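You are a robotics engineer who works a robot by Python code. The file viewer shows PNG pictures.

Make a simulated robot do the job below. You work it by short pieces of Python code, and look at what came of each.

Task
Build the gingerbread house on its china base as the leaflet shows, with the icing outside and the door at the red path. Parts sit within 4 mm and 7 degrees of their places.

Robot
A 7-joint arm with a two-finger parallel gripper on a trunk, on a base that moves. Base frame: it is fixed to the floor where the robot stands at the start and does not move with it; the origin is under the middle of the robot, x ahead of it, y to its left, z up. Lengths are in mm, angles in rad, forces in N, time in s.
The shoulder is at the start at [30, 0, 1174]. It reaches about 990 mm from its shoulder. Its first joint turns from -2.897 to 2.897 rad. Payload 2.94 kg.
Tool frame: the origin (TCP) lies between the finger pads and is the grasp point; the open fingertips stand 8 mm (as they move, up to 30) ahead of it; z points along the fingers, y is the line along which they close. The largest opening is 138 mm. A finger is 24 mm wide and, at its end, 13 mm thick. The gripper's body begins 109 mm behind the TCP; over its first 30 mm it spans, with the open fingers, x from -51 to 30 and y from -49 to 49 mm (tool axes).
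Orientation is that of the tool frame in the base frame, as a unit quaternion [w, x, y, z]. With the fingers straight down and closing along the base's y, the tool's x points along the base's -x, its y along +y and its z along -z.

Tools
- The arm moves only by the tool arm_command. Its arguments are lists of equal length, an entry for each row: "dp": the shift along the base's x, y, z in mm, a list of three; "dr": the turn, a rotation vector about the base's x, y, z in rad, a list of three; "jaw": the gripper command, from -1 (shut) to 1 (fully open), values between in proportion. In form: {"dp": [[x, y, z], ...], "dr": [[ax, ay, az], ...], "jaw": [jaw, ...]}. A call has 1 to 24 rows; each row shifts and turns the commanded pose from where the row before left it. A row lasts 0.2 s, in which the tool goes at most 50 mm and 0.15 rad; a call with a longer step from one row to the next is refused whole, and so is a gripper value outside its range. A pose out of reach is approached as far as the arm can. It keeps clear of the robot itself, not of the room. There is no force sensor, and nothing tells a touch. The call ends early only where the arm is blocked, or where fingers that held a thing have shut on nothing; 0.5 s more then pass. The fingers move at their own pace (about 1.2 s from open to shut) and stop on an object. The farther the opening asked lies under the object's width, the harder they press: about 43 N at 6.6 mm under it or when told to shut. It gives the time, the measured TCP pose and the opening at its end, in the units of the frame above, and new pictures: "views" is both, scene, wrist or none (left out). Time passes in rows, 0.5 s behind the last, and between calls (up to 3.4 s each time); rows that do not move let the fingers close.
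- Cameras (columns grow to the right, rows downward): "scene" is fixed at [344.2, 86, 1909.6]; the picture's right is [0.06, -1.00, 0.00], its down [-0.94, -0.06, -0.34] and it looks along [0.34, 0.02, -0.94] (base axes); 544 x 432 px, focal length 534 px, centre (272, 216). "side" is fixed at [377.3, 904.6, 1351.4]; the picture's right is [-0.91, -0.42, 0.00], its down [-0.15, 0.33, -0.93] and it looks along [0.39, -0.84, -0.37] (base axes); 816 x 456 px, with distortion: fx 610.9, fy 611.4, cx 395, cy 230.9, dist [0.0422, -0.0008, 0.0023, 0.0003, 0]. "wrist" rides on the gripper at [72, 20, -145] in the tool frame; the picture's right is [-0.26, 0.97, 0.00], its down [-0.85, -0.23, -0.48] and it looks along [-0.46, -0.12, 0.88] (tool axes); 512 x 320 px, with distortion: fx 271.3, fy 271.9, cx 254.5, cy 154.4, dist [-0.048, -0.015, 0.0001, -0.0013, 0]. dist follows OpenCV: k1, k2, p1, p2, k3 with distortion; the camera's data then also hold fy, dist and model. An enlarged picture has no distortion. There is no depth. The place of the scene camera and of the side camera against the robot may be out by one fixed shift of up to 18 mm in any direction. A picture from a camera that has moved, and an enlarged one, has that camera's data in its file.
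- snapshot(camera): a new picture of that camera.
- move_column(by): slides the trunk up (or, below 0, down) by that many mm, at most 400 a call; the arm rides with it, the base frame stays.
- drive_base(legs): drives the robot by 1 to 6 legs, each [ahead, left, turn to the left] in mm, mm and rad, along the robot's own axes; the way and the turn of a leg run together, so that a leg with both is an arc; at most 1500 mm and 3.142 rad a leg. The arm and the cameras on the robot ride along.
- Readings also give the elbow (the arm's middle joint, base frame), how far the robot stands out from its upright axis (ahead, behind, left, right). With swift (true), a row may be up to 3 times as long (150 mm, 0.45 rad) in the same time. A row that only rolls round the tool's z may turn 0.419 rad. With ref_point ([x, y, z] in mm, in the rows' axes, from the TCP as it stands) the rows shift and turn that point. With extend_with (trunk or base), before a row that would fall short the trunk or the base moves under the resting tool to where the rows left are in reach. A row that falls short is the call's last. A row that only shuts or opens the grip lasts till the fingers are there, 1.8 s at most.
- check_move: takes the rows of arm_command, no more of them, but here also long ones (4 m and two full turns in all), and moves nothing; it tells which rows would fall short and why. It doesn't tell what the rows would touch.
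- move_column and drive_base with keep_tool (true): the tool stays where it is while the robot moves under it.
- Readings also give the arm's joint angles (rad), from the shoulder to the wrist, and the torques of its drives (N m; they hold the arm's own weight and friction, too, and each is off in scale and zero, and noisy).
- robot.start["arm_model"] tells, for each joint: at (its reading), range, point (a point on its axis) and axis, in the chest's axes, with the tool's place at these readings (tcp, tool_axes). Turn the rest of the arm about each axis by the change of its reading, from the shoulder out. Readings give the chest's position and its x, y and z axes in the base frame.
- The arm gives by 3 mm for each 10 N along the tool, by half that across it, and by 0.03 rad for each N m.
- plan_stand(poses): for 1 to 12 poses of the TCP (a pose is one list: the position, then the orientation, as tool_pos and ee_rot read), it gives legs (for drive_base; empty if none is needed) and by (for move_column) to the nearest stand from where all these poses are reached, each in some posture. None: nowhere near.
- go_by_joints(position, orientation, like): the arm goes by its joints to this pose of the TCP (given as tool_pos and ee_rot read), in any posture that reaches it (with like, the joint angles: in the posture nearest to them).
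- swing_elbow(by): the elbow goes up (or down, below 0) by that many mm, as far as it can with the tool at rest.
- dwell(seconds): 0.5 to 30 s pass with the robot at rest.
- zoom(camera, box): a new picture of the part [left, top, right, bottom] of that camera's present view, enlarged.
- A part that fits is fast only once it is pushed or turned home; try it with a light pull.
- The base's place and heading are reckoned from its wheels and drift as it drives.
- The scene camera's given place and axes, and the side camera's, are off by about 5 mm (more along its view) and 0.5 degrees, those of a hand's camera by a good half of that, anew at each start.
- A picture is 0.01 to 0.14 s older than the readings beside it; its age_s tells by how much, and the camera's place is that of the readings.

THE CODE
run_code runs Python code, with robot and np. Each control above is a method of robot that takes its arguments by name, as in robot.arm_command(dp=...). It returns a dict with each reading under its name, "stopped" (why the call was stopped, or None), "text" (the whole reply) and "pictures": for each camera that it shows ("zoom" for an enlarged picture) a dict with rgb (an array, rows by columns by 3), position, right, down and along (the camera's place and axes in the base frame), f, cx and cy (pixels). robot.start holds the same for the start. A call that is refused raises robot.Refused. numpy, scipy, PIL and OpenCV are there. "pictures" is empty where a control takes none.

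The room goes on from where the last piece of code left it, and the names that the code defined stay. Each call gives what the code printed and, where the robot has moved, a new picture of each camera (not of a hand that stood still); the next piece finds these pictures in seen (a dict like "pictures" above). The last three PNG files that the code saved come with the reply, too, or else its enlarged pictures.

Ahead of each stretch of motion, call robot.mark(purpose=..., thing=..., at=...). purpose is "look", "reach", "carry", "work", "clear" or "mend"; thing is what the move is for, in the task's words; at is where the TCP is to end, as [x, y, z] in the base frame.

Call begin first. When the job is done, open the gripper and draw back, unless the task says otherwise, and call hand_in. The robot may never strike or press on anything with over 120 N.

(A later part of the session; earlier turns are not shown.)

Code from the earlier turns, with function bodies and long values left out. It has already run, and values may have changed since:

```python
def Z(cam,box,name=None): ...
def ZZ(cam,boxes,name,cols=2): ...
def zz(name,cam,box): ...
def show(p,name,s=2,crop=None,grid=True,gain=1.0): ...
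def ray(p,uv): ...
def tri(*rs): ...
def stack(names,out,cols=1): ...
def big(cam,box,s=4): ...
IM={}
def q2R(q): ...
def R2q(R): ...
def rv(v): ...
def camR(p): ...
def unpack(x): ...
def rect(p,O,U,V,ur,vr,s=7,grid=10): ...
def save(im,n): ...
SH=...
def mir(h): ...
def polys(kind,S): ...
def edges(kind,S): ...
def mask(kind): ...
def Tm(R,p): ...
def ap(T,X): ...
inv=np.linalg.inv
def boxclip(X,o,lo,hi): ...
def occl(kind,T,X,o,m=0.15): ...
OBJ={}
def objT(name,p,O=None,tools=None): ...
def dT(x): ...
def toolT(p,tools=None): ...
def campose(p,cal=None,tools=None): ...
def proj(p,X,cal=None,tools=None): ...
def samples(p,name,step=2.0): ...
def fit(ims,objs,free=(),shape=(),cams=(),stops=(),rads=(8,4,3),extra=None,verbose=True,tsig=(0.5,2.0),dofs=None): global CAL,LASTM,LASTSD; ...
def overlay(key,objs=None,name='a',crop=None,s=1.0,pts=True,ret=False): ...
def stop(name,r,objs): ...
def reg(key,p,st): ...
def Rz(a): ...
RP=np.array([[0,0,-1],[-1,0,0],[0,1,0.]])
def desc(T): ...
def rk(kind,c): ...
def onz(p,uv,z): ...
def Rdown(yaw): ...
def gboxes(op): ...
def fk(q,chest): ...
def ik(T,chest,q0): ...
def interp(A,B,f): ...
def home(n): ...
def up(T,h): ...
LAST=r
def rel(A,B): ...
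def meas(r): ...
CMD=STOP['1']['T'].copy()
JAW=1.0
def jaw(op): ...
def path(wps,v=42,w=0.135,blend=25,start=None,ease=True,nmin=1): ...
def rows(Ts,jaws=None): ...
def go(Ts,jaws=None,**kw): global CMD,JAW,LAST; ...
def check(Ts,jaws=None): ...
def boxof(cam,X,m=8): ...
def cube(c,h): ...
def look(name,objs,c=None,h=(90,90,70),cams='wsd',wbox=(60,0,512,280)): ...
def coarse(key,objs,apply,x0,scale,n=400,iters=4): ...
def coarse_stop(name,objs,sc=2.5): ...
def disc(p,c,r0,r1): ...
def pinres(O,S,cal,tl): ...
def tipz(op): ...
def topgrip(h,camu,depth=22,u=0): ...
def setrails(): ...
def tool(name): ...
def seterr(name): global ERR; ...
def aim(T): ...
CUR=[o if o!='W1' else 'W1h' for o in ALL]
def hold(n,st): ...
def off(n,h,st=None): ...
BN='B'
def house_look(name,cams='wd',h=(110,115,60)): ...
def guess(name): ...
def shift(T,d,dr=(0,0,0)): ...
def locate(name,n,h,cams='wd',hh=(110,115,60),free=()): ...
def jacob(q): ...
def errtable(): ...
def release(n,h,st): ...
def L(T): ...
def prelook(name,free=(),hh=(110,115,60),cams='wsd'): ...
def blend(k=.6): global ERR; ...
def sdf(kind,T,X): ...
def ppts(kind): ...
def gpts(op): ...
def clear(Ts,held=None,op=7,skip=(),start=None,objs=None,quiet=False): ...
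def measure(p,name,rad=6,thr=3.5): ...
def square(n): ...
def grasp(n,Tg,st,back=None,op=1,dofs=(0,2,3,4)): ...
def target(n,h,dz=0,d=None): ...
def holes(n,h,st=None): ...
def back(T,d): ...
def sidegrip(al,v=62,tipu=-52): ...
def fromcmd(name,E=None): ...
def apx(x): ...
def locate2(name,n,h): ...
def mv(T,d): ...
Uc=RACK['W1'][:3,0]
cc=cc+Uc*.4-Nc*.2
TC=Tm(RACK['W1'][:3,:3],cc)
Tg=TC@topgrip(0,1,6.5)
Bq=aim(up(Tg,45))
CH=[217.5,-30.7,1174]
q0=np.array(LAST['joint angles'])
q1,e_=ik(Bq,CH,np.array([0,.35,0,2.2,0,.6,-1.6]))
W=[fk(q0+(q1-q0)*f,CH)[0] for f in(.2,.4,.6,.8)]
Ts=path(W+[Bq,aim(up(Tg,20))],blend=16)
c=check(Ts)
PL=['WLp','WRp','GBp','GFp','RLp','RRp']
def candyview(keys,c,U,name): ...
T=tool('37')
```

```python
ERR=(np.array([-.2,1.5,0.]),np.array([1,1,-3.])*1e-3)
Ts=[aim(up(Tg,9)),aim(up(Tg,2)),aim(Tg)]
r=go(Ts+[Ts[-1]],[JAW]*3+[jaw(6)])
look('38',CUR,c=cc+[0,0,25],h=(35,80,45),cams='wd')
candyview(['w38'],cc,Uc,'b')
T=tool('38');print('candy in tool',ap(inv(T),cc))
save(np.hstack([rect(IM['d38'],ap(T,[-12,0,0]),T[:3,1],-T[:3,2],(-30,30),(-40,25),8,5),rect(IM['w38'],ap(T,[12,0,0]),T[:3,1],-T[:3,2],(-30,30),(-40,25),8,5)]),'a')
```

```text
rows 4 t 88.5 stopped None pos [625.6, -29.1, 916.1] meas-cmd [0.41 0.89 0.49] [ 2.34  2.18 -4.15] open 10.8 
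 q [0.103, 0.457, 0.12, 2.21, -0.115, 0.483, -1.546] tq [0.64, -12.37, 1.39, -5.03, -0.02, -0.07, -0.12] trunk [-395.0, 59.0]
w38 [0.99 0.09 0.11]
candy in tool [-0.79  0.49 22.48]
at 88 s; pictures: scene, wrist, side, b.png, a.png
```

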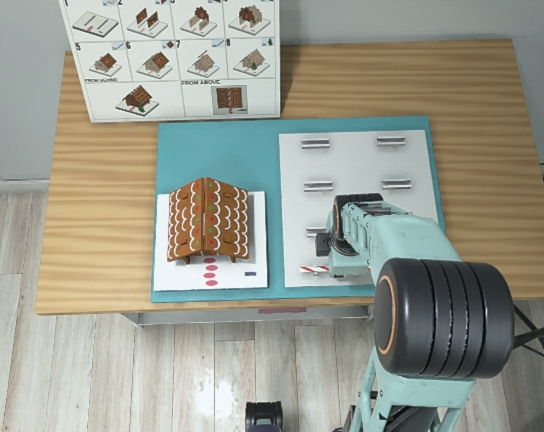

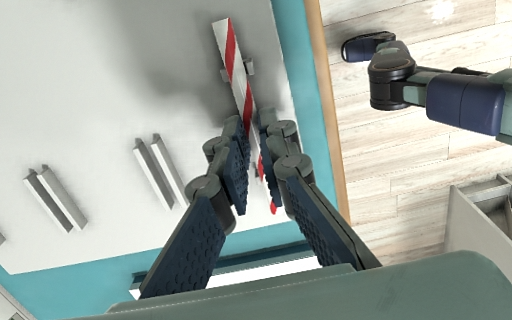

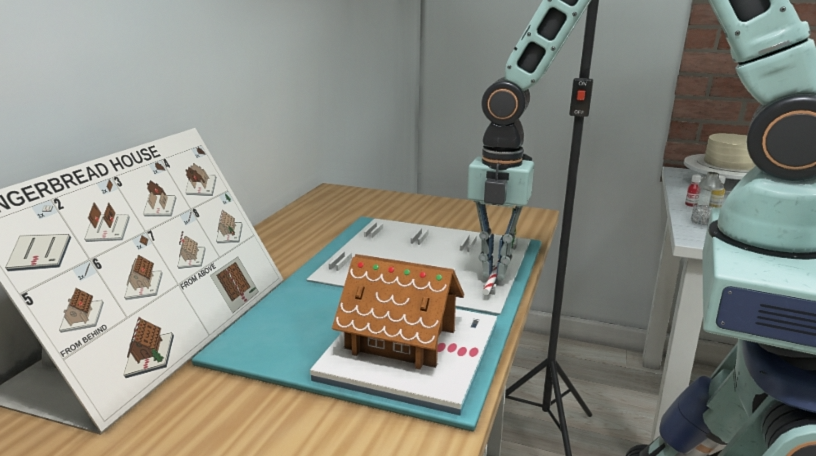

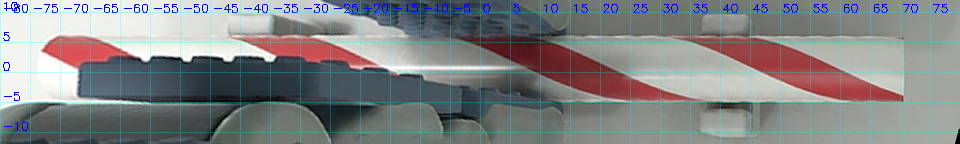

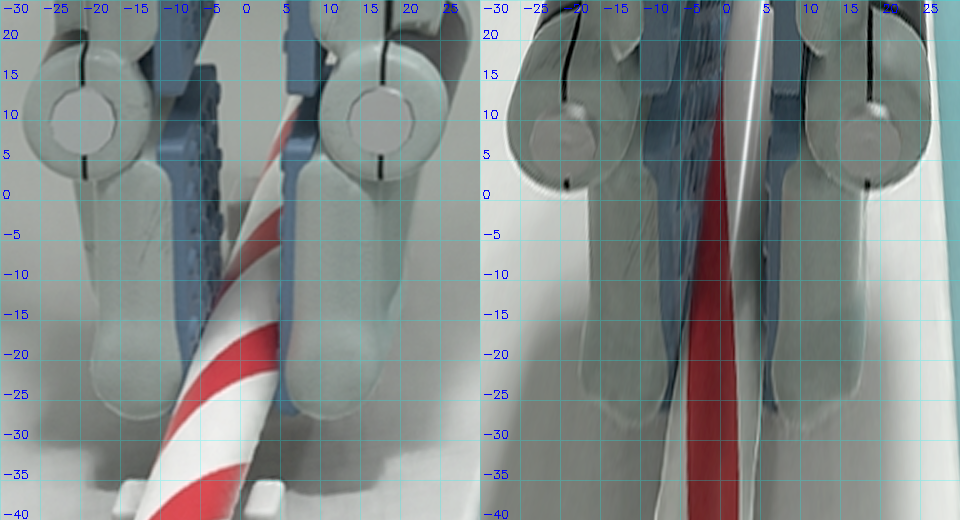

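```python
GC=topgrip(0,1,6.3)
def ctarget(h,x=-.5,y=0): return OBJ[BN]['T']@Tm(Rz(-np.pi/2)@RP,[x,y,h])@GC
EM=np.array([.4,.7,.4,0,0,-3.]);blend(0)
Th=aim(ctarget(127));A=up(CMD,40);Bq=up(Th,26);Mid=interp(A,Bq,.55);Mid[2,3]=Bq[2,3]-12
Ts=path([A,Mid,Bq,up(Th,4)],blend=20)+[Th];c=check(Ts)
CP=ap(inv(GC),[[u,0,0] for u in np.linspace(-70,70,57)])
print([round(min(sdf(OBJ[o]['kind'],OBJ[o]['T'],ap(T,CP)).min() for o in CUR)-5.4) for T in Ts]);clear(Ts,op=11)
assert 'every row is in reach' in c['text']
robot.mark(purpose='carry',thing='candy stick for the ridge',at=L(ctarget(121.7)))
r=go(Ts)
house_look('39','wsd',(110,115,90));coarse_stop('39',CUR,1.5)
fit(['w39'],CUR,stops=['39'],rads=(6,3));seterr('39')
T=tool('39')@inv(GC);print('stick in base',ap(inv(OBJ[BN]['T']),ap(T,[[-69.8,0,0],[0,0,0],[69.8,0,0]])))
candyview(['w39','d39','s39'],T[:3,3],T[:3,0],'b');overlay('w39',name='a',s=.6)
```

```text
15 every row is in reach
[66, 69, 64, 55, 53, 53, 53, 52, 44, 37, 31, 28, 25, 9, 5]
[625, -30, 938] g15tray
[629, -14, 967] g39tray
[634, 7, 982] g64tray
[639, 28, 997] g79tray
[645, 49, 1012] g86RRp
[650, 71, 1027] g80RRp
[655, 92, 1042] g75RRp
[660, 113, 1054] g66GFp
[665, 134, 1056] g56RRp
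[671, 155, 1059] g43RRp
[676, 176, 1061] g30RRp
[681, 198, 1063] g26RRp
[686, 219, 1061] g24RLp
[687, 222, 1044] g7RRp
[687, 222, 1040] g3RRp
rows 15 t 91.8 stopped None pos [686.6, 222.6, 1040.9] meas-cmd [-0.25  1.05  1.2 ] [ 4.18 -3.82 -3.98] open 10.8 
 q [-0.527, 0.478, -0.009, 1.681, 0.009, 0.977, 0.429] tq [0.79, -15.29, 1.34, -7.28, 0.14, -0.08, -0.18] trunk [-395.0, 59.0]
coarse [0.16 0.4  0.44] 0.7260866500189079
w39/B n=182 med=0.07 | w39/GFp n=27 med=0.89 | w39/RLp n=97 med=0.13 | w39/RRp n=60 med=0.23
true-cmd [-0.66  1.44  0.91] [ 4.26 -1.89 -0.89]
stick in base [[ 68.36   1.07 127.67]
 [ -1.44   0.92 127.51]
 [-71.24   0.78 127.35]]
w39 [ 0.09 -0.99  0.11]
d39 [ 0.04 -0.43  0.9 ]
s39 [ 0.09 -0.99 -0.12]
at 92 s; pictures: scene, wrist, side, b.png, a.png
```

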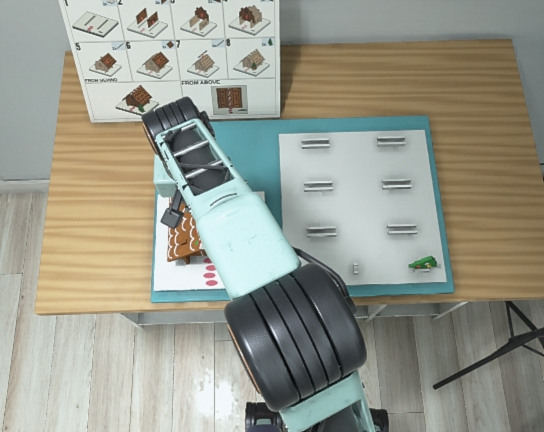

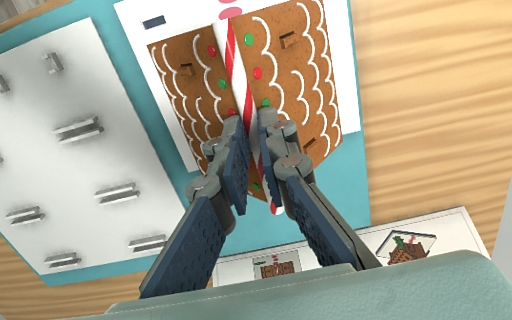

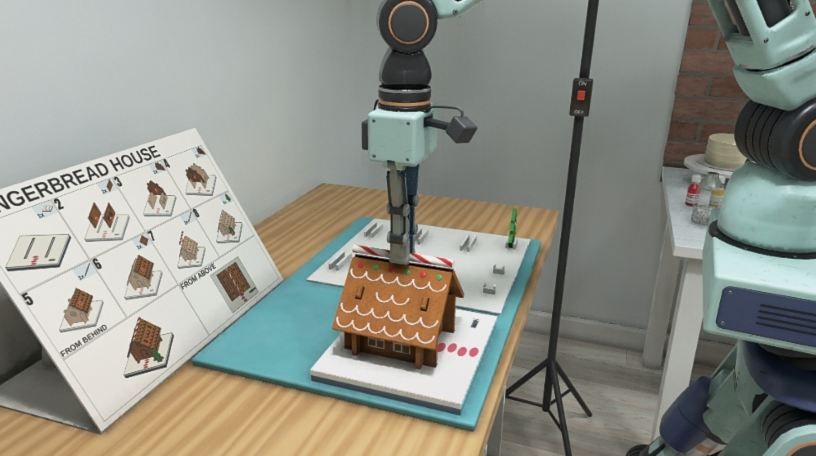

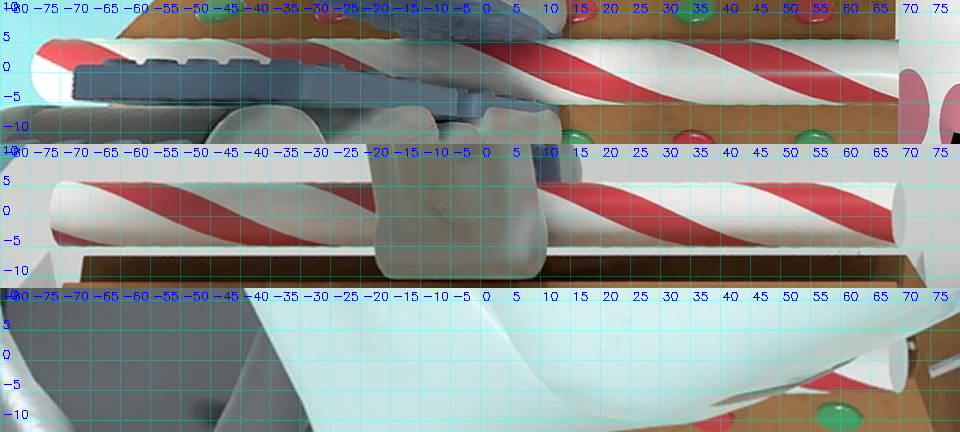

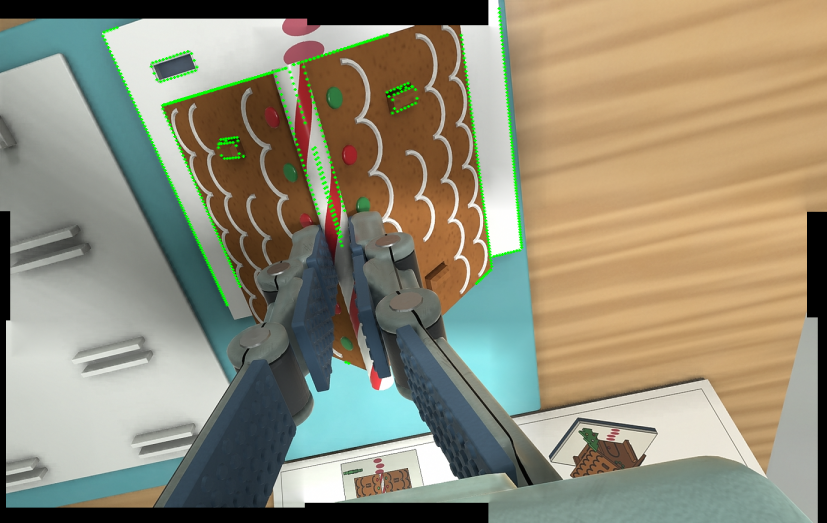

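```python
blend(.75)
r=go([aim(ctarget(124.5)),aim(ctarget(121.8))])
T1=CMD.copy()
robot.mark(purpose='clear',thing='candy stick for the ridge',at=L(up(T1,26)))
r=go([T1,up(T1,9),up(T1,26)],jaw(26))
def tiltgrip(al,tip):
    al=np.radians(al);z=np.array([-np.sin(al),-np.cos(al),0]);x=np.array([np.cos(al),-np.sin(al),0])
    return Tm(np.array([x,np.cross(z,x),z]).T,np.array(list(tip)+[0])-28.5*z)
GT=tiltgrip(30,(1.5,60))
Tf=OBJ[BN]['T']@home('T')@GT
for op in(7,14,20): clear([Tf],op=op,start=Tf)
blend(0);Tg=OBJ['T']['T']@GT
Mid=interp(CMD,aim(back(Tg,48)),.25);Mid[2,3]=CMD[2,3]
Ts=path([Mid,aim(back(Tg,48)),aim(back(Tg,26))],blend=14);c=check(Ts);clear(Ts,op=26)
house_look('40','d',(110,115,90));overlay('d40',name='a',s=.7,objs=[])
```

```text
rows 2 t 92.5 stopped None pos [688.5, 221.7, 1034.9] meas-cmd [0.85 0.7  0.78] [ 7.37 -5.24 -2.39] open 10.8 
 q [-0.525, 0.485, -0.009, 1.688, 0.009, 0.962, 0.426] tq [0.19, -15.22, 0.72, -7.15, -0.06, -0.02, -0.1] trunk [-395.0, 59.0]
rows 3 t 94.0 stopped None pos [688.3, 222.2, 1061.8] meas-cmd [0.65 1.2  1.68] [-0.53 -7.59 -2.38] open 25.6 
 q [-0.529, 0.454, -0.012, 1.653, 0.0, 1.033, 0.433] tq [-0.09, -14.93, 1.01, -7.7, 0.01, 0.15, -0.07] trunk [-395.0, 59.0]
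[609, 122, 968] g4RRp
[609, 122, 968] g3RRp
[609, 122, 968] g3RRp
14 every row is in reach
[686, 201, 1060] g24RRp
[682, 165, 1060] g24RRp
[679, 129, 1060] g40RRp
[675, 92, 1058] g65RRp
[671, 56, 1052] g87GFp
[668, 20, 1046] g109RRp
[664, -17, 1040] g129tray
[661, -53, 1034] g123tray
[657, -89, 1028] g110T
[654, -125, 1022] g79T
[650, -162, 1016] g48T
[646, -198, 1011] g23T
[643, -232, 1002] g22T
[642, -226, 985] g13T
at 94 s; pictures: scene, wrist, side, a.png
```

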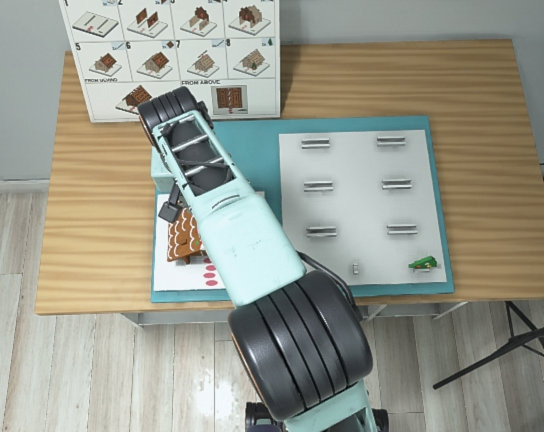

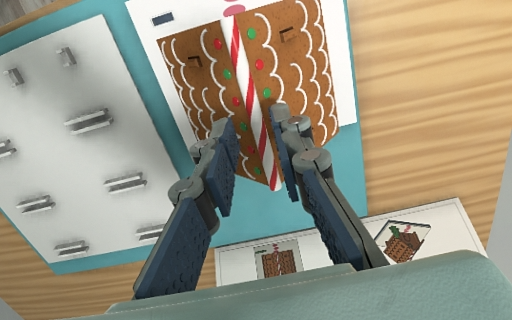

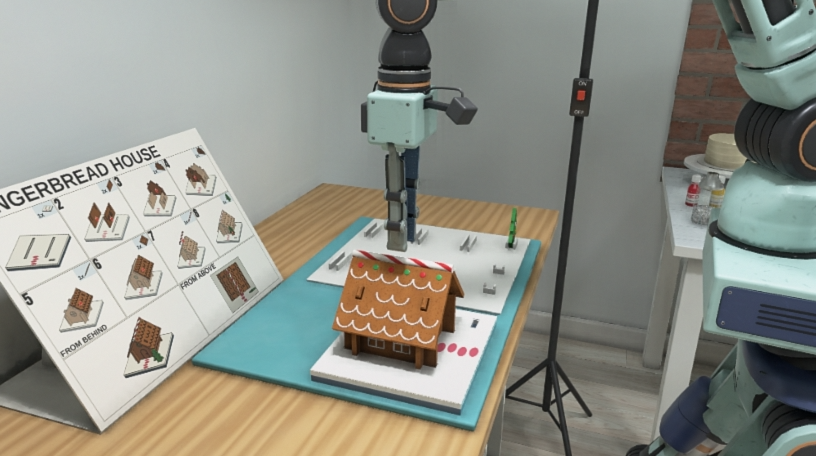

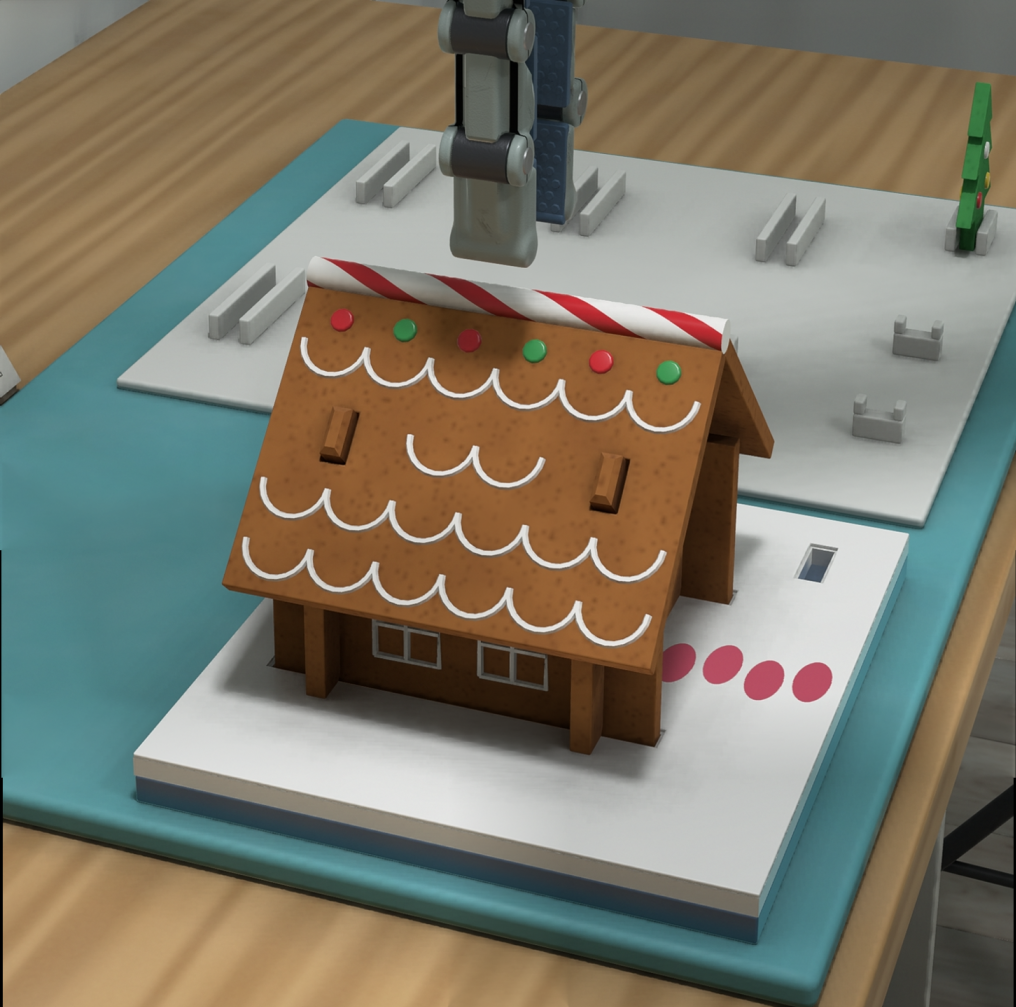

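```python
GT=tiltgrip(30,(2,61));Tg=OBJ['T']['T']@GT
Ts=path([Mid,aim(back(Tg,48)),aim(back(Tg,26))],blend=14)
robot.mark(purpose='reach',thing='tree',at=L(Tg))
r=go(Ts)
house_look('41','wsd',(110,115,90));coarse_stop('41',['T'],1.2)
fit(['w41'],['T'],stops=['41'],rads=(6,3));seterr('41')
fit(['s41','d41'],CUR,free=['RLp','RRp'],rads=(5,3),verbose=False);[off(n,n[:-1]) for n in PL[-2:]]
Bt=OBJ[BN]['T'];candyview(['s41','d41'],ap(Bt,[0,0,119.3]),-Bt[:3,0],'b');overlay('w41',name='a',s=.6)
```

```text
rows 14 t 97.3 stopped None pos [641.0, -225.5, 987.2] meas-cmd [-0.69  1.26  1.07] [ 1.95  1.99 -0.92] open 25.6 
 q [0.714, 0.658, 0.038, 1.672, 0.372, 1.216, -2.538] tq [0.77, -17.08, 1.88, -6.11, 0.61, 0.75, -0.13] trunk [-395.0, 59.0]
coarse [-1.58 -0.37  1.56] 0.8848888368295537
w41/T n=53 med=0.25
true-cmd [-0.54  2.19  1.54] [ 2.28  0.71 -1.57]
RLp off its place (base axes) [-1.3   0.61  0.43] mrad [-3.66 -0.08 -1.09]
RRp off its place (base axes) [-0.88 -0.61  0.34] mrad [-0.83 -1.08 -0.47]
s41 [ 0.09 -0.99 -0.12]
d41 [ 0.04 -0.44  0.9 ]
at 97 s; pictures: scene, wrist, side, b.png, a.png
```

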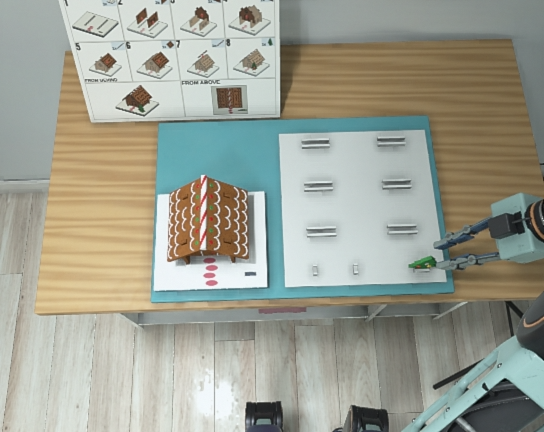

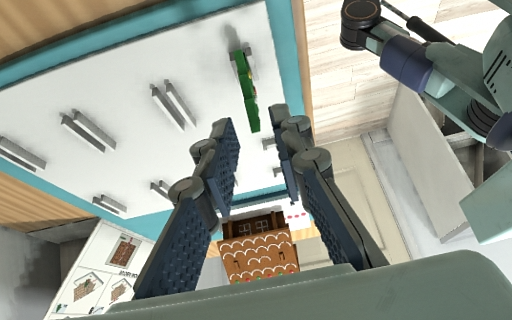

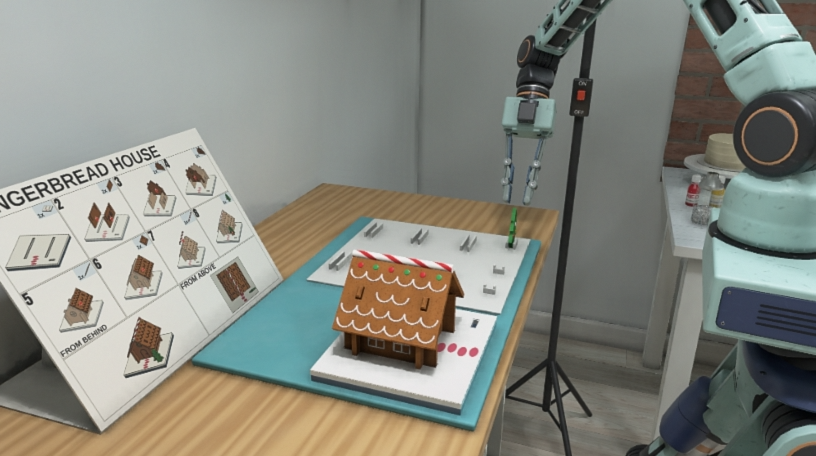

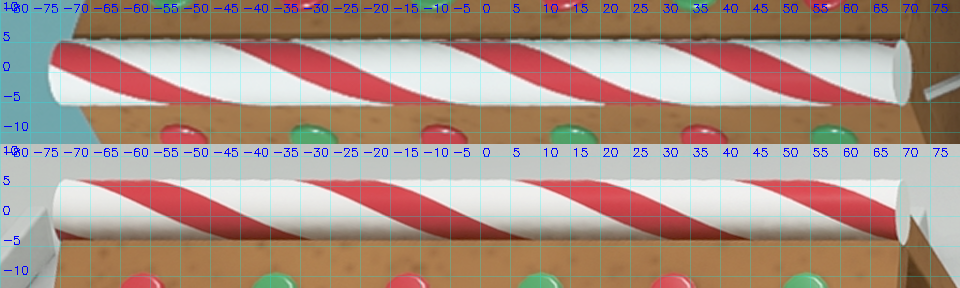

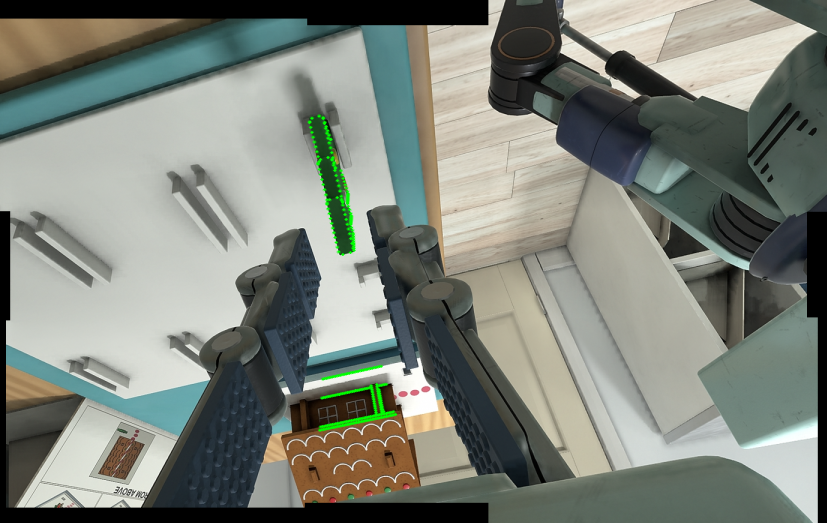

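```python
blend(.7)
Ts=[aim(back(Tg,14)),aim(back(Tg,4)),aim(Tg)]
r=go(Ts+[Ts[-1]],[JAW]*3+[jaw(1)])
look('42',CUR,c=ap(OBJ['T']['T'],[0,45,0]),h=(35,50,55),cams='wsd')
hold('T','42');coarse_stop('42',['B','RRp','WRp'],.5) if False else None
fit(['w42','s42','d42'],['Th'],free=['Th'],stops=['42'],rads=(8,5,3));seterr('42')
print(OBJ['Th']['T'].round(3).tolist(),ap(inv(OBJ['Th']['T']),[[12,0,28.5],[-12,0,28.5]]))
overlay('s42',name='a',s=1.3);overlay('d42',name='b',s=1.3)
blend(0);Tp=target('Th','T');Th=aim(target('Th','T',7.5+4))
Ts=path([up(CMD,52),shift(Th,[-5,-8,24]),up(Th,4)],blend=20)+[Th];c=check(Ts);clear(Ts,'Th')
```

```text
rows 4 t 98.9 stopped None pos [641.9, -212.8, 964.4] meas-cmd [0.66 2.04 1.59] [ 3.51  3.22 -2.65] open 6.7 
 q [0.705, 0.682, 0.051, 1.714, 0.382, 1.15, -2.545] tq [0.41, -16.87, 1.35, -5.38, 0.44, 0.77, -0.15] trunk [-395.0, 59.0]
w42/Th n=29 med=0.23 | s42/Th n=35 med=0.21 | d42/Th n=56 med=0.11
true-cmd [-0.17  2.64  1.88] [ 3.02  1.01 -0.19]
[[0.862, -0.507, -0.002, 29.88], [0.007, 0.009, 1.0, -0.794], [-0.507, -0.862, 0.011, 82.562], [0.0, 0.0, 0.0, 1.0]] [[12.   55.67  0.23]
 [-8.69 67.84  0.28]]
12 every row is in reach
[641, -215, 984] g59tray p279.5B low20
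[639, -198, 1014] g83tray p268.2B low50
[635, -159, 1013] g104tray p229.7B low49
[630, -120, 1012] g103tray p191.5B low47
[626, -82, 1011] g102tray p153.7B low46
[622, -43, 1010] g101tray p117.0B low45
[617, -4, 1008] g100tray p82.5B low44
[613, 35, 1007] g94RRp p52.9B low43
[608, 74, 1006] g64RRp p27.7RRp low42
[606, 112, 999] g32RRp p17.7RRp low35
[608, 121, 985] g16RRp p7.6B low20
[608, 121, 981] g13RRp p3.6B low16
at 99 s; pictures: scene, wrist, side, a.png, b.png
```

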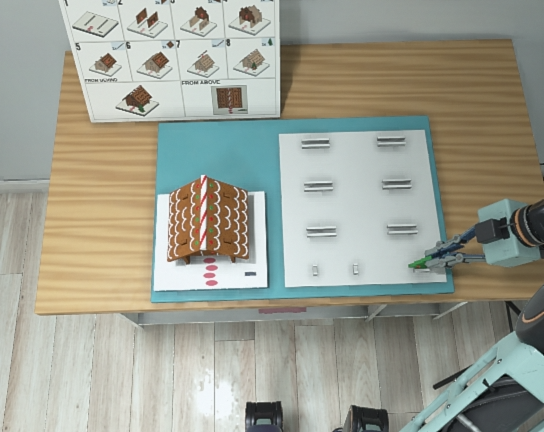

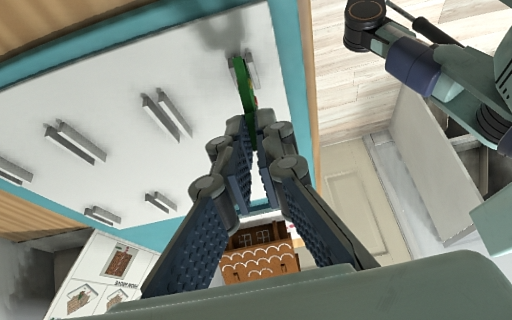

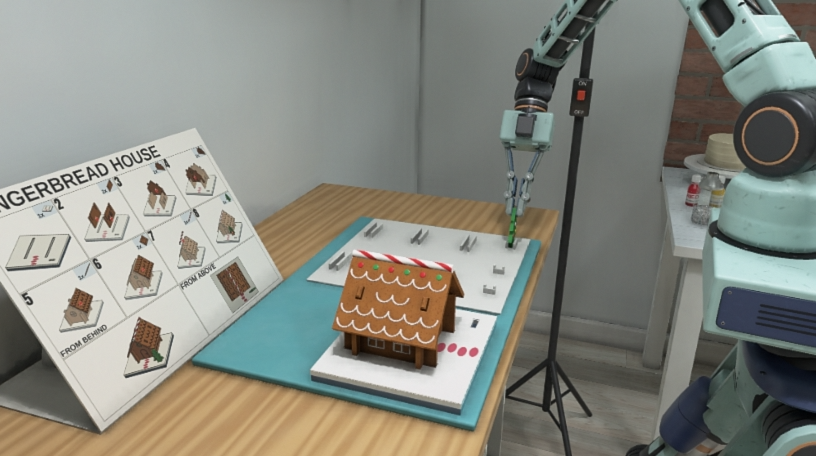

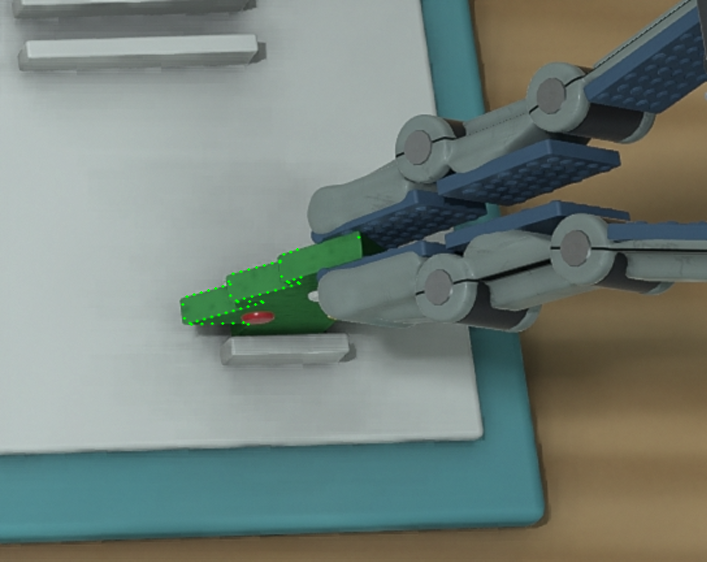

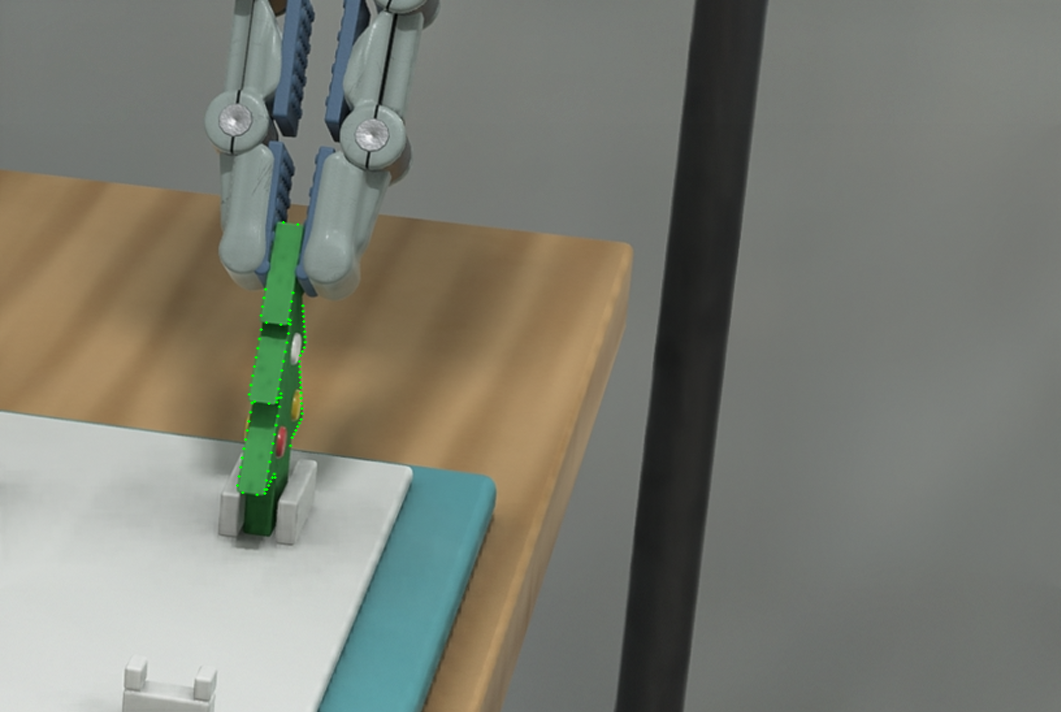

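```python
robot.mark(purpose='carry',thing='tree',at=L(Tp))
r=go(Ts)
def locT(name):
    house_look(name,'wsd',(110,115,80));coarse_stop(name,[o for o in CUR if o!='Th'],1.5)
    fit(['w'+name],[o for o in CUR if o!='Th'],stops=[name],rads=(6,3),verbose=False)
    fit([c+name for c in 'wsd'],CUR,free=['Th'],stops=[name],rads=(6,4,3));seterr(name)
    ims=[]
    for c in 'wsd':
        u=proj(IM[c+name],ap(tool(name)@OBJ['Th']['T'],[0,14,0]));im=overlay(c+name,crop=(int(u[0])-90,int(u[1])-110,int(u[0])+90,int(u[1])+110),s=2.3,ret=True,objs=['Th','B']);z=np.zeros((506,414,3),np.uint8);z[:im.shape[0],:im.shape[1]]=im[:506,:414];ims.append(z)
    save(np.hstack(ims),'a');return off('Th','T',name)
locT('43')
```

```text
rows 12 t 101.8 stopped None pos [608.8, 120.9, 981.4] meas-cmd [0.51 0.21 0.59] [ 2.77 11.59 -3.94] open 6.7 
 q [0.253, 0.405, 0.325, 2.21, 0.663, 0.702, -2.154] tq [0.34, -11.67, 2.55, -4.99, 0.53, 0.49, -0.14] trunk [-395.0, 59.0]
coarse [0.02 0.41 0.71] 0.7046434770076997
w43/B n=153 med=0.07 | w43/WRp n=22 med=0.16 | w43/GBp n=51 med=0.11 | w43/GFp n=35 med=0.42 | w43/RRp n=60 med=0.04 | w43/Th n=30 med=0.30 | s43/B n=259 med=0.09 | s43/WLp n=46 med=0.31 | s43/WRp n=41 med=0.21 | s43/GBp n=37 med=0.41 | s43/GFp n=50 med=0.35 | s43/RLp n=253 med=0.18 | s43/RRp n=245 med=0.26 | s43/Th n=37 med=0.44 | d43/B n=274 med=0.13 | d43/WLp n=38 med=0.14 | d43/WRp n=63 med=0.36 | d43/GBp n=62 med=0.22 | d43/GFp n=62 med=0.41 | d43/RLp n=371 med=0.26 | d43/RRp n=103 med=0.34 | d43/Th n=92 med=0.33
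true-cmd [ 0.02  0.6  -0.14] [ 1.15  8.61 -3.29]
Th off its place (base axes) [-1.32 -0.27 12.24] mrad [ 8.08 10.2   0.67]
at 102 s; pictures: scene, wrist, side, a.png
```

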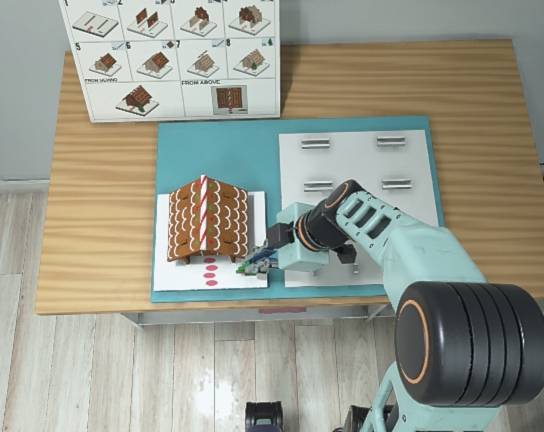

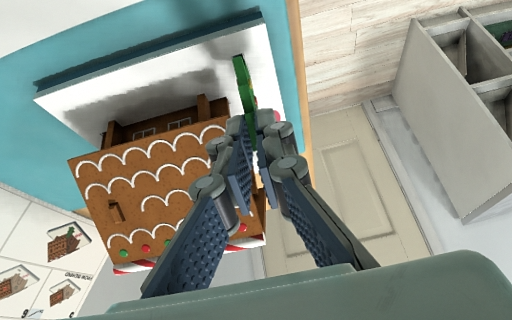

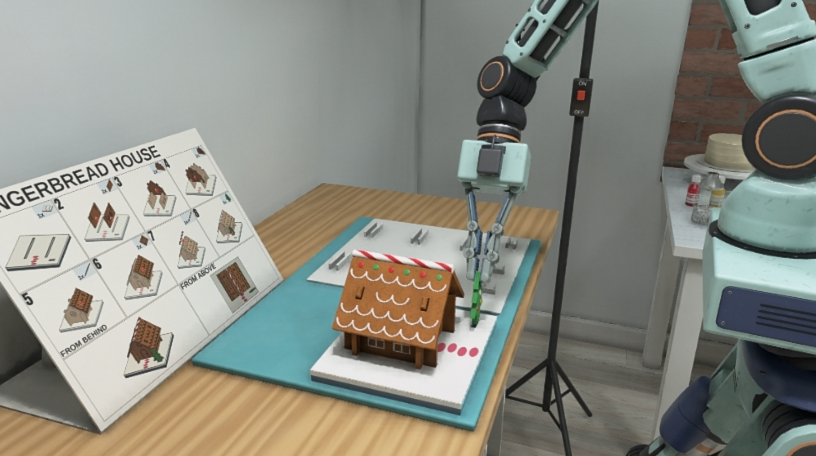

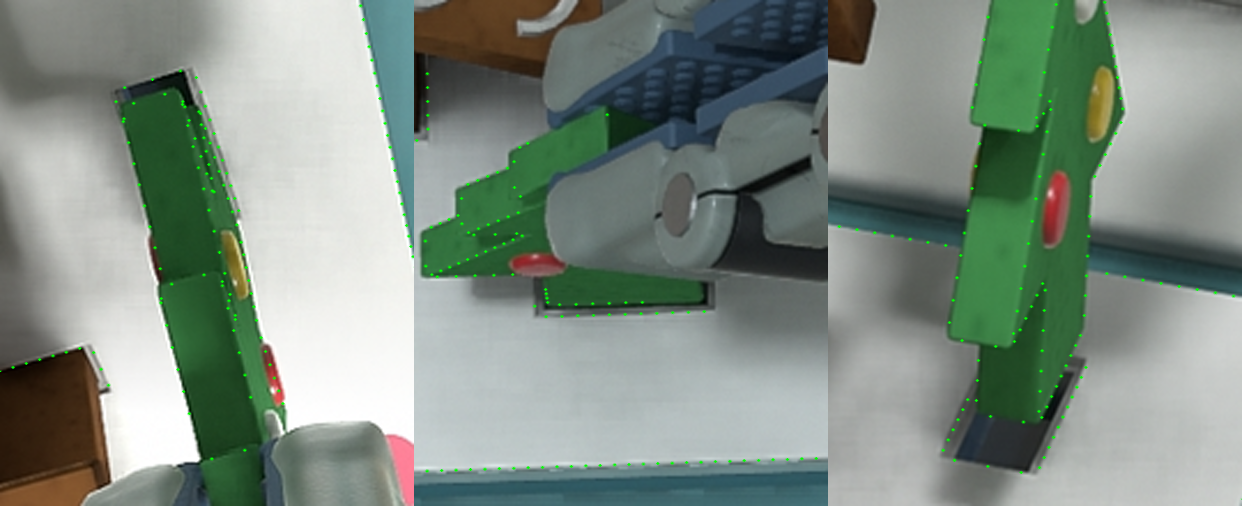

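```python
blend(.75)
r=go([aim(target('Th','T',d)) for d in(10.5,8.5,6.5,4.3)])
dp,dr=locT('44')
```

```text
rows 4 t 102.8 stopped None pos [608.1, 121.7, 974.3] meas-cmd [-0.45  0.05  1.43] [ 3.05  7.32 -5.09] open 6.7 
 q [0.25, 0.415, 0.33, 2.217, 0.67, 0.672, -2.164] tq [0.72, -9.74, 2.49, -3.85, 0.3, 0.19, -0.18] trunk [-395.0, 59.0]
coarse [-1.17 -0.47  0.17] 0.6490969663988122
w44/B n=151 med=0.08 | w44/WRp n=17 med=0.16 | w44/GBp n=53 med=0.16 | w44/GFp n=35 med=0.28 | w44/RLp n=2 med=0.82 | w44/RRp n=64 med=0.05 | w44/Th n=28 med=0.44 | s44/B n=260 med=0.09 | s44/WLp n=46 med=0.33 | s44/WRp n=41 med=0.28 | s44/GBp n=37 med=0.41 | s44/GFp n=50 med=0.31 | s44/RLp n=253 med=0.17 | s44/RRp n=241 med=0.26 | s44/Th n=28 med=0.43 | d44/B n=275 med=0.13 | d44/WLp n=38 med=0.14 | d44/WRp n=63 med=0.41 | d44/GBp n=62 med=0.21 | d44/GFp n=64 med=0.40 | d44/RLp n=372 med=0.26 | d44/RRp n=103 med=0.35 | d44/Th n=80 med=0.29
true-cmd [-0.03  1.24  1.91] [ 2.49  7.14 -2.49]
Th off its place (base axes) [-0.03  0.46  6.29] mrad [-1.87 -0.81 -2.49]
at 103 s; pictures: scene, wrist, side, a.png
```

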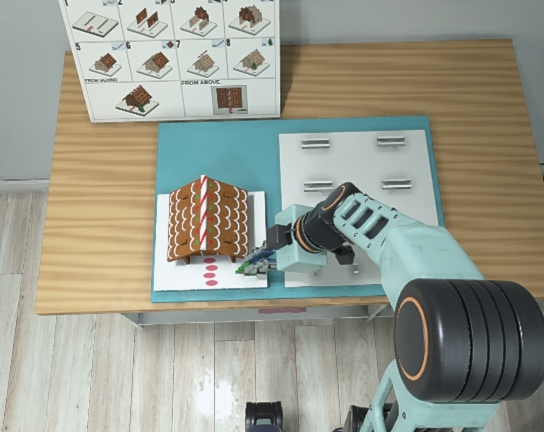

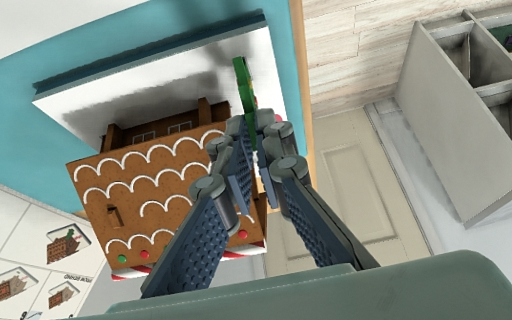

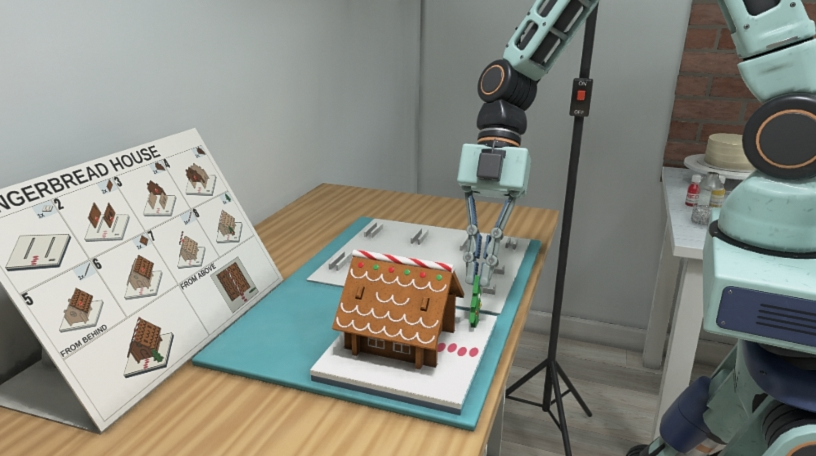

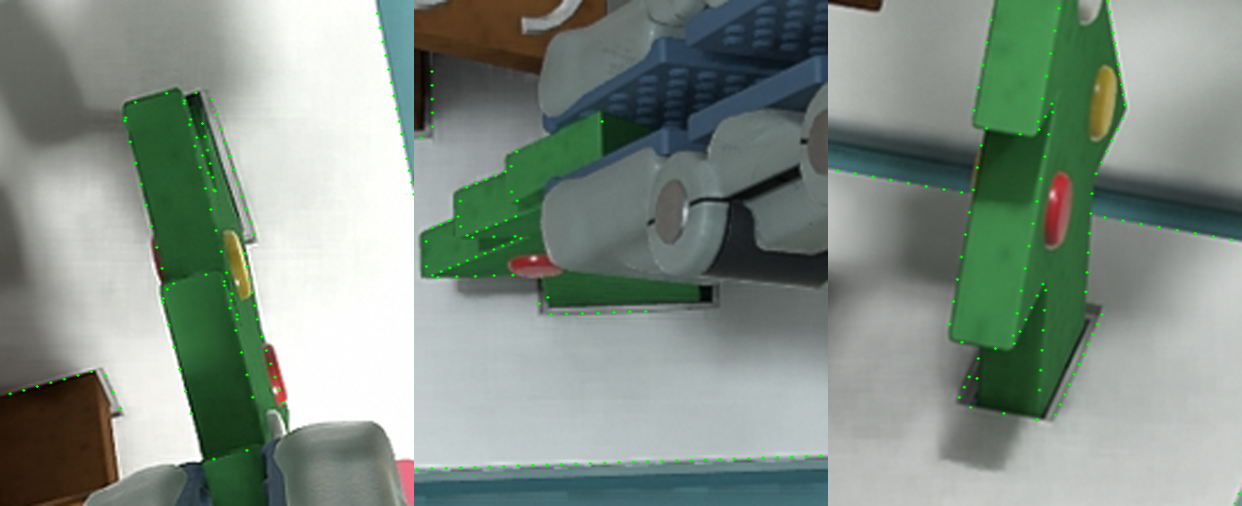

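```python
r=go([shift(CMD,[0,-.8,1.0]),shift(CMD,[0,-.85,0]),shift(CMD,[0,-.85,-1.5])])
dp,dr=locT('45')
```

```text
rows 3 t 103.6 stopped None pos [608.2, 121.5, 974.2] meas-cmd [-0.42  0.69  2.83] [ 8.5   7.58 -5.16] open 6.7 
 q [0.253, 0.417, 0.332, 2.217, 0.674, 0.674, -2.168] tq [0.72, -8.86, 1.54, -3.4, -0.04, -0.16, -0.15] trunk [-395.0, 59.0]
coarse [-1.17 -0.39  0.37] 0.6965874255860821
w45/B n=151 med=0.07 | w45/WRp n=17 med=0.09 | w45/GBp n=52 med=0.13 | w45/GFp n=35 med=0.30 | w45/RLp n=1 med=0.70 | w45/RRp n=65 med=0.04 | w45/Th n=29 med=0.40 | s45/B n=260 med=0.09 | s45/WLp n=45 med=0.28 | s45/WRp n=41 med=0.25 | s45/GBp n=37 med=0.40 | s45/GFp n=50 med=0.33 | s45/RLp n=252 med=0.16 | s45/RRp n=242 med=0.26 | s45/Th n=27 med=0.44 | d45/B n=275 med=0.13 | d45/WLp n=38 med=0.12 | d45/WRp n=63 med=0.42 | d45/GBp n=62 med=0.21 | d45/GFp n=63 med=0.41 | d45/RLp n=372 med=0.26 | d45/RRp n=106 med=0.35 | d45/Th n=80 med=0.32
true-cmd [-0.06  1.87  3.27] [ 5.45  7.12 -2.54]
Th off its place (base axes) [0.01 0.38 6.19] mrad [ 1.06 -0.77 -2.58]
at 104 s; pictures: scene, wrist, side, a.png
```

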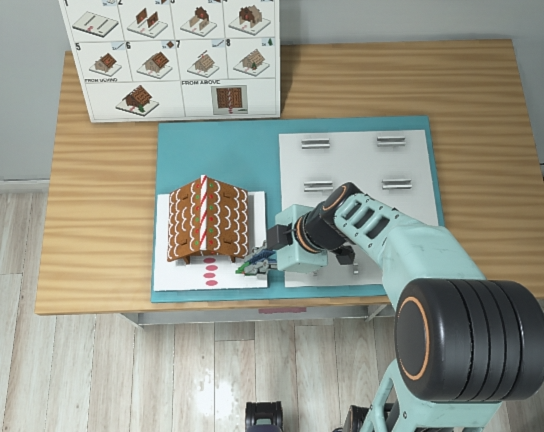

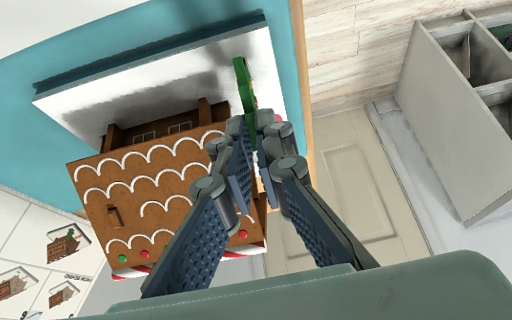

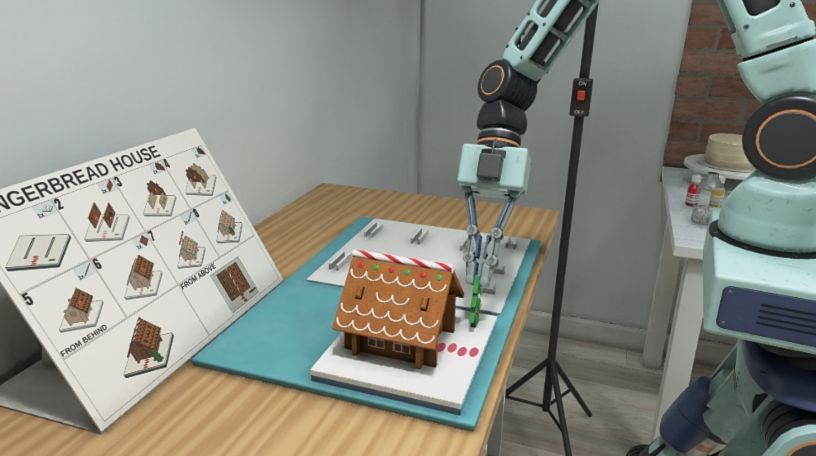

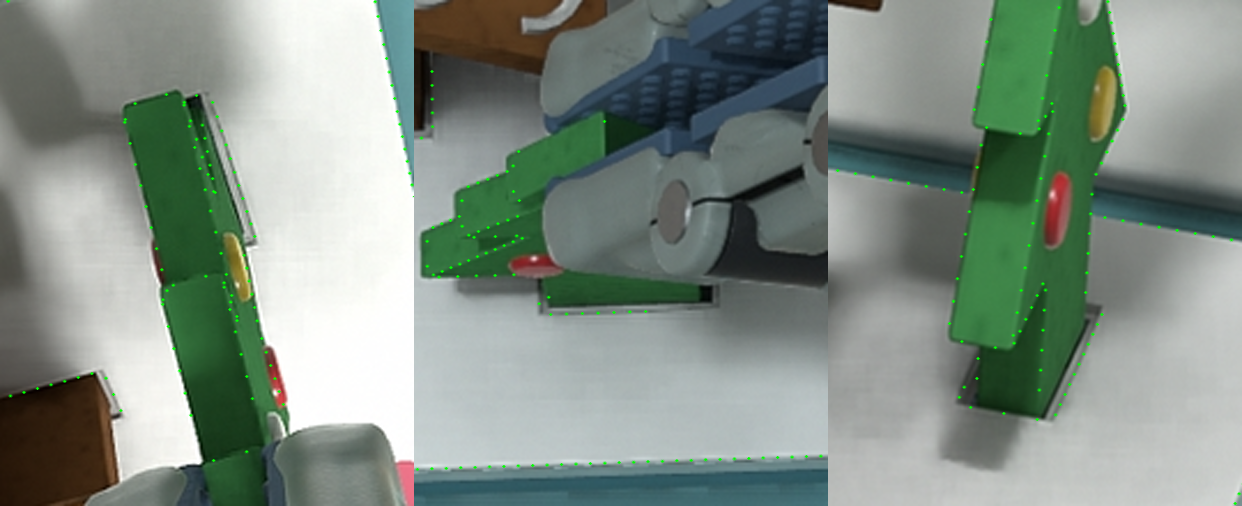

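```python
robot.mark(purpose='mend',thing='tree',at=L(Tp))
r=go([shift(CMD,[0,0,3.0]),shift(CMD,[0,-.15,3.9])])
dp,dr=locT('46')
Bt=OBJ[BN]['T']
save(np.vstack([rect(IM[k],ap(Bt,[SH['tx'],SH['ty'],-1]),-Bt[:3,1],Bt[:3,0],(-16,16),(-7,1),25,1) for k in('s41','s45','s46')]),'b')
```

```text
rows 2 t 104.5 stopped None pos [608.5, 123.0, 975.7] meas-cmd [-0.14  2.34  0.43] [ 1.27  8.23 -3.4 ] open 6.7 
 q [0.248, 0.41, 0.33, 2.217, 0.667, 0.675, -2.157] tq [1.12, -11.86, 2.4, -4.63, 0.6, 0.49, -0.16] trunk [-395.0, 59.0]
coarse [0.06 0.05 0.16] 0.6970030626062486
w46/B n=152 med=0.07 | w46/WRp n=19 med=0.10 | w46/GBp n=52 med=0.10 | w46/GFp n=35 med=0.38 | w46/RLp n=1 med=0.76 | w46/RRp n=64 med=0.05 | w46/Th n=28 med=0.32 | s46/B n=260 med=0.09 | s46/WLp n=46 med=0.30 | s46/WRp n=41 med=0.24 | s46/GBp n=37 med=0.40 | s46/GFp n=50 med=0.37 | s46/RLp n=253 med=0.17 | s46/RRp n=240 med=0.25 | s46/Th n=28 med=0.43 | d46/B n=275 med=0.13 | d46/WLp n=38 med=0.13 | d46/WRp n=63 med=0.44 | d46/GBp n=62 med=0.18 | d46/GFp n=63 med=0.38 | d46/RLp n=370 med=0.27 | d46/RRp n=105 med=0.36 | d46/Th n=82 med=0.28
true-cmd [-0.17  2.29  0.34] [-0.43  7.02 -2.73]
Th off its place (base axes) [-0.22  0.18  7.14] mrad [-3.76  0.85 -1.1 ]
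at 104 s; pictures: scene, wrist, side, a.png, b.png
```

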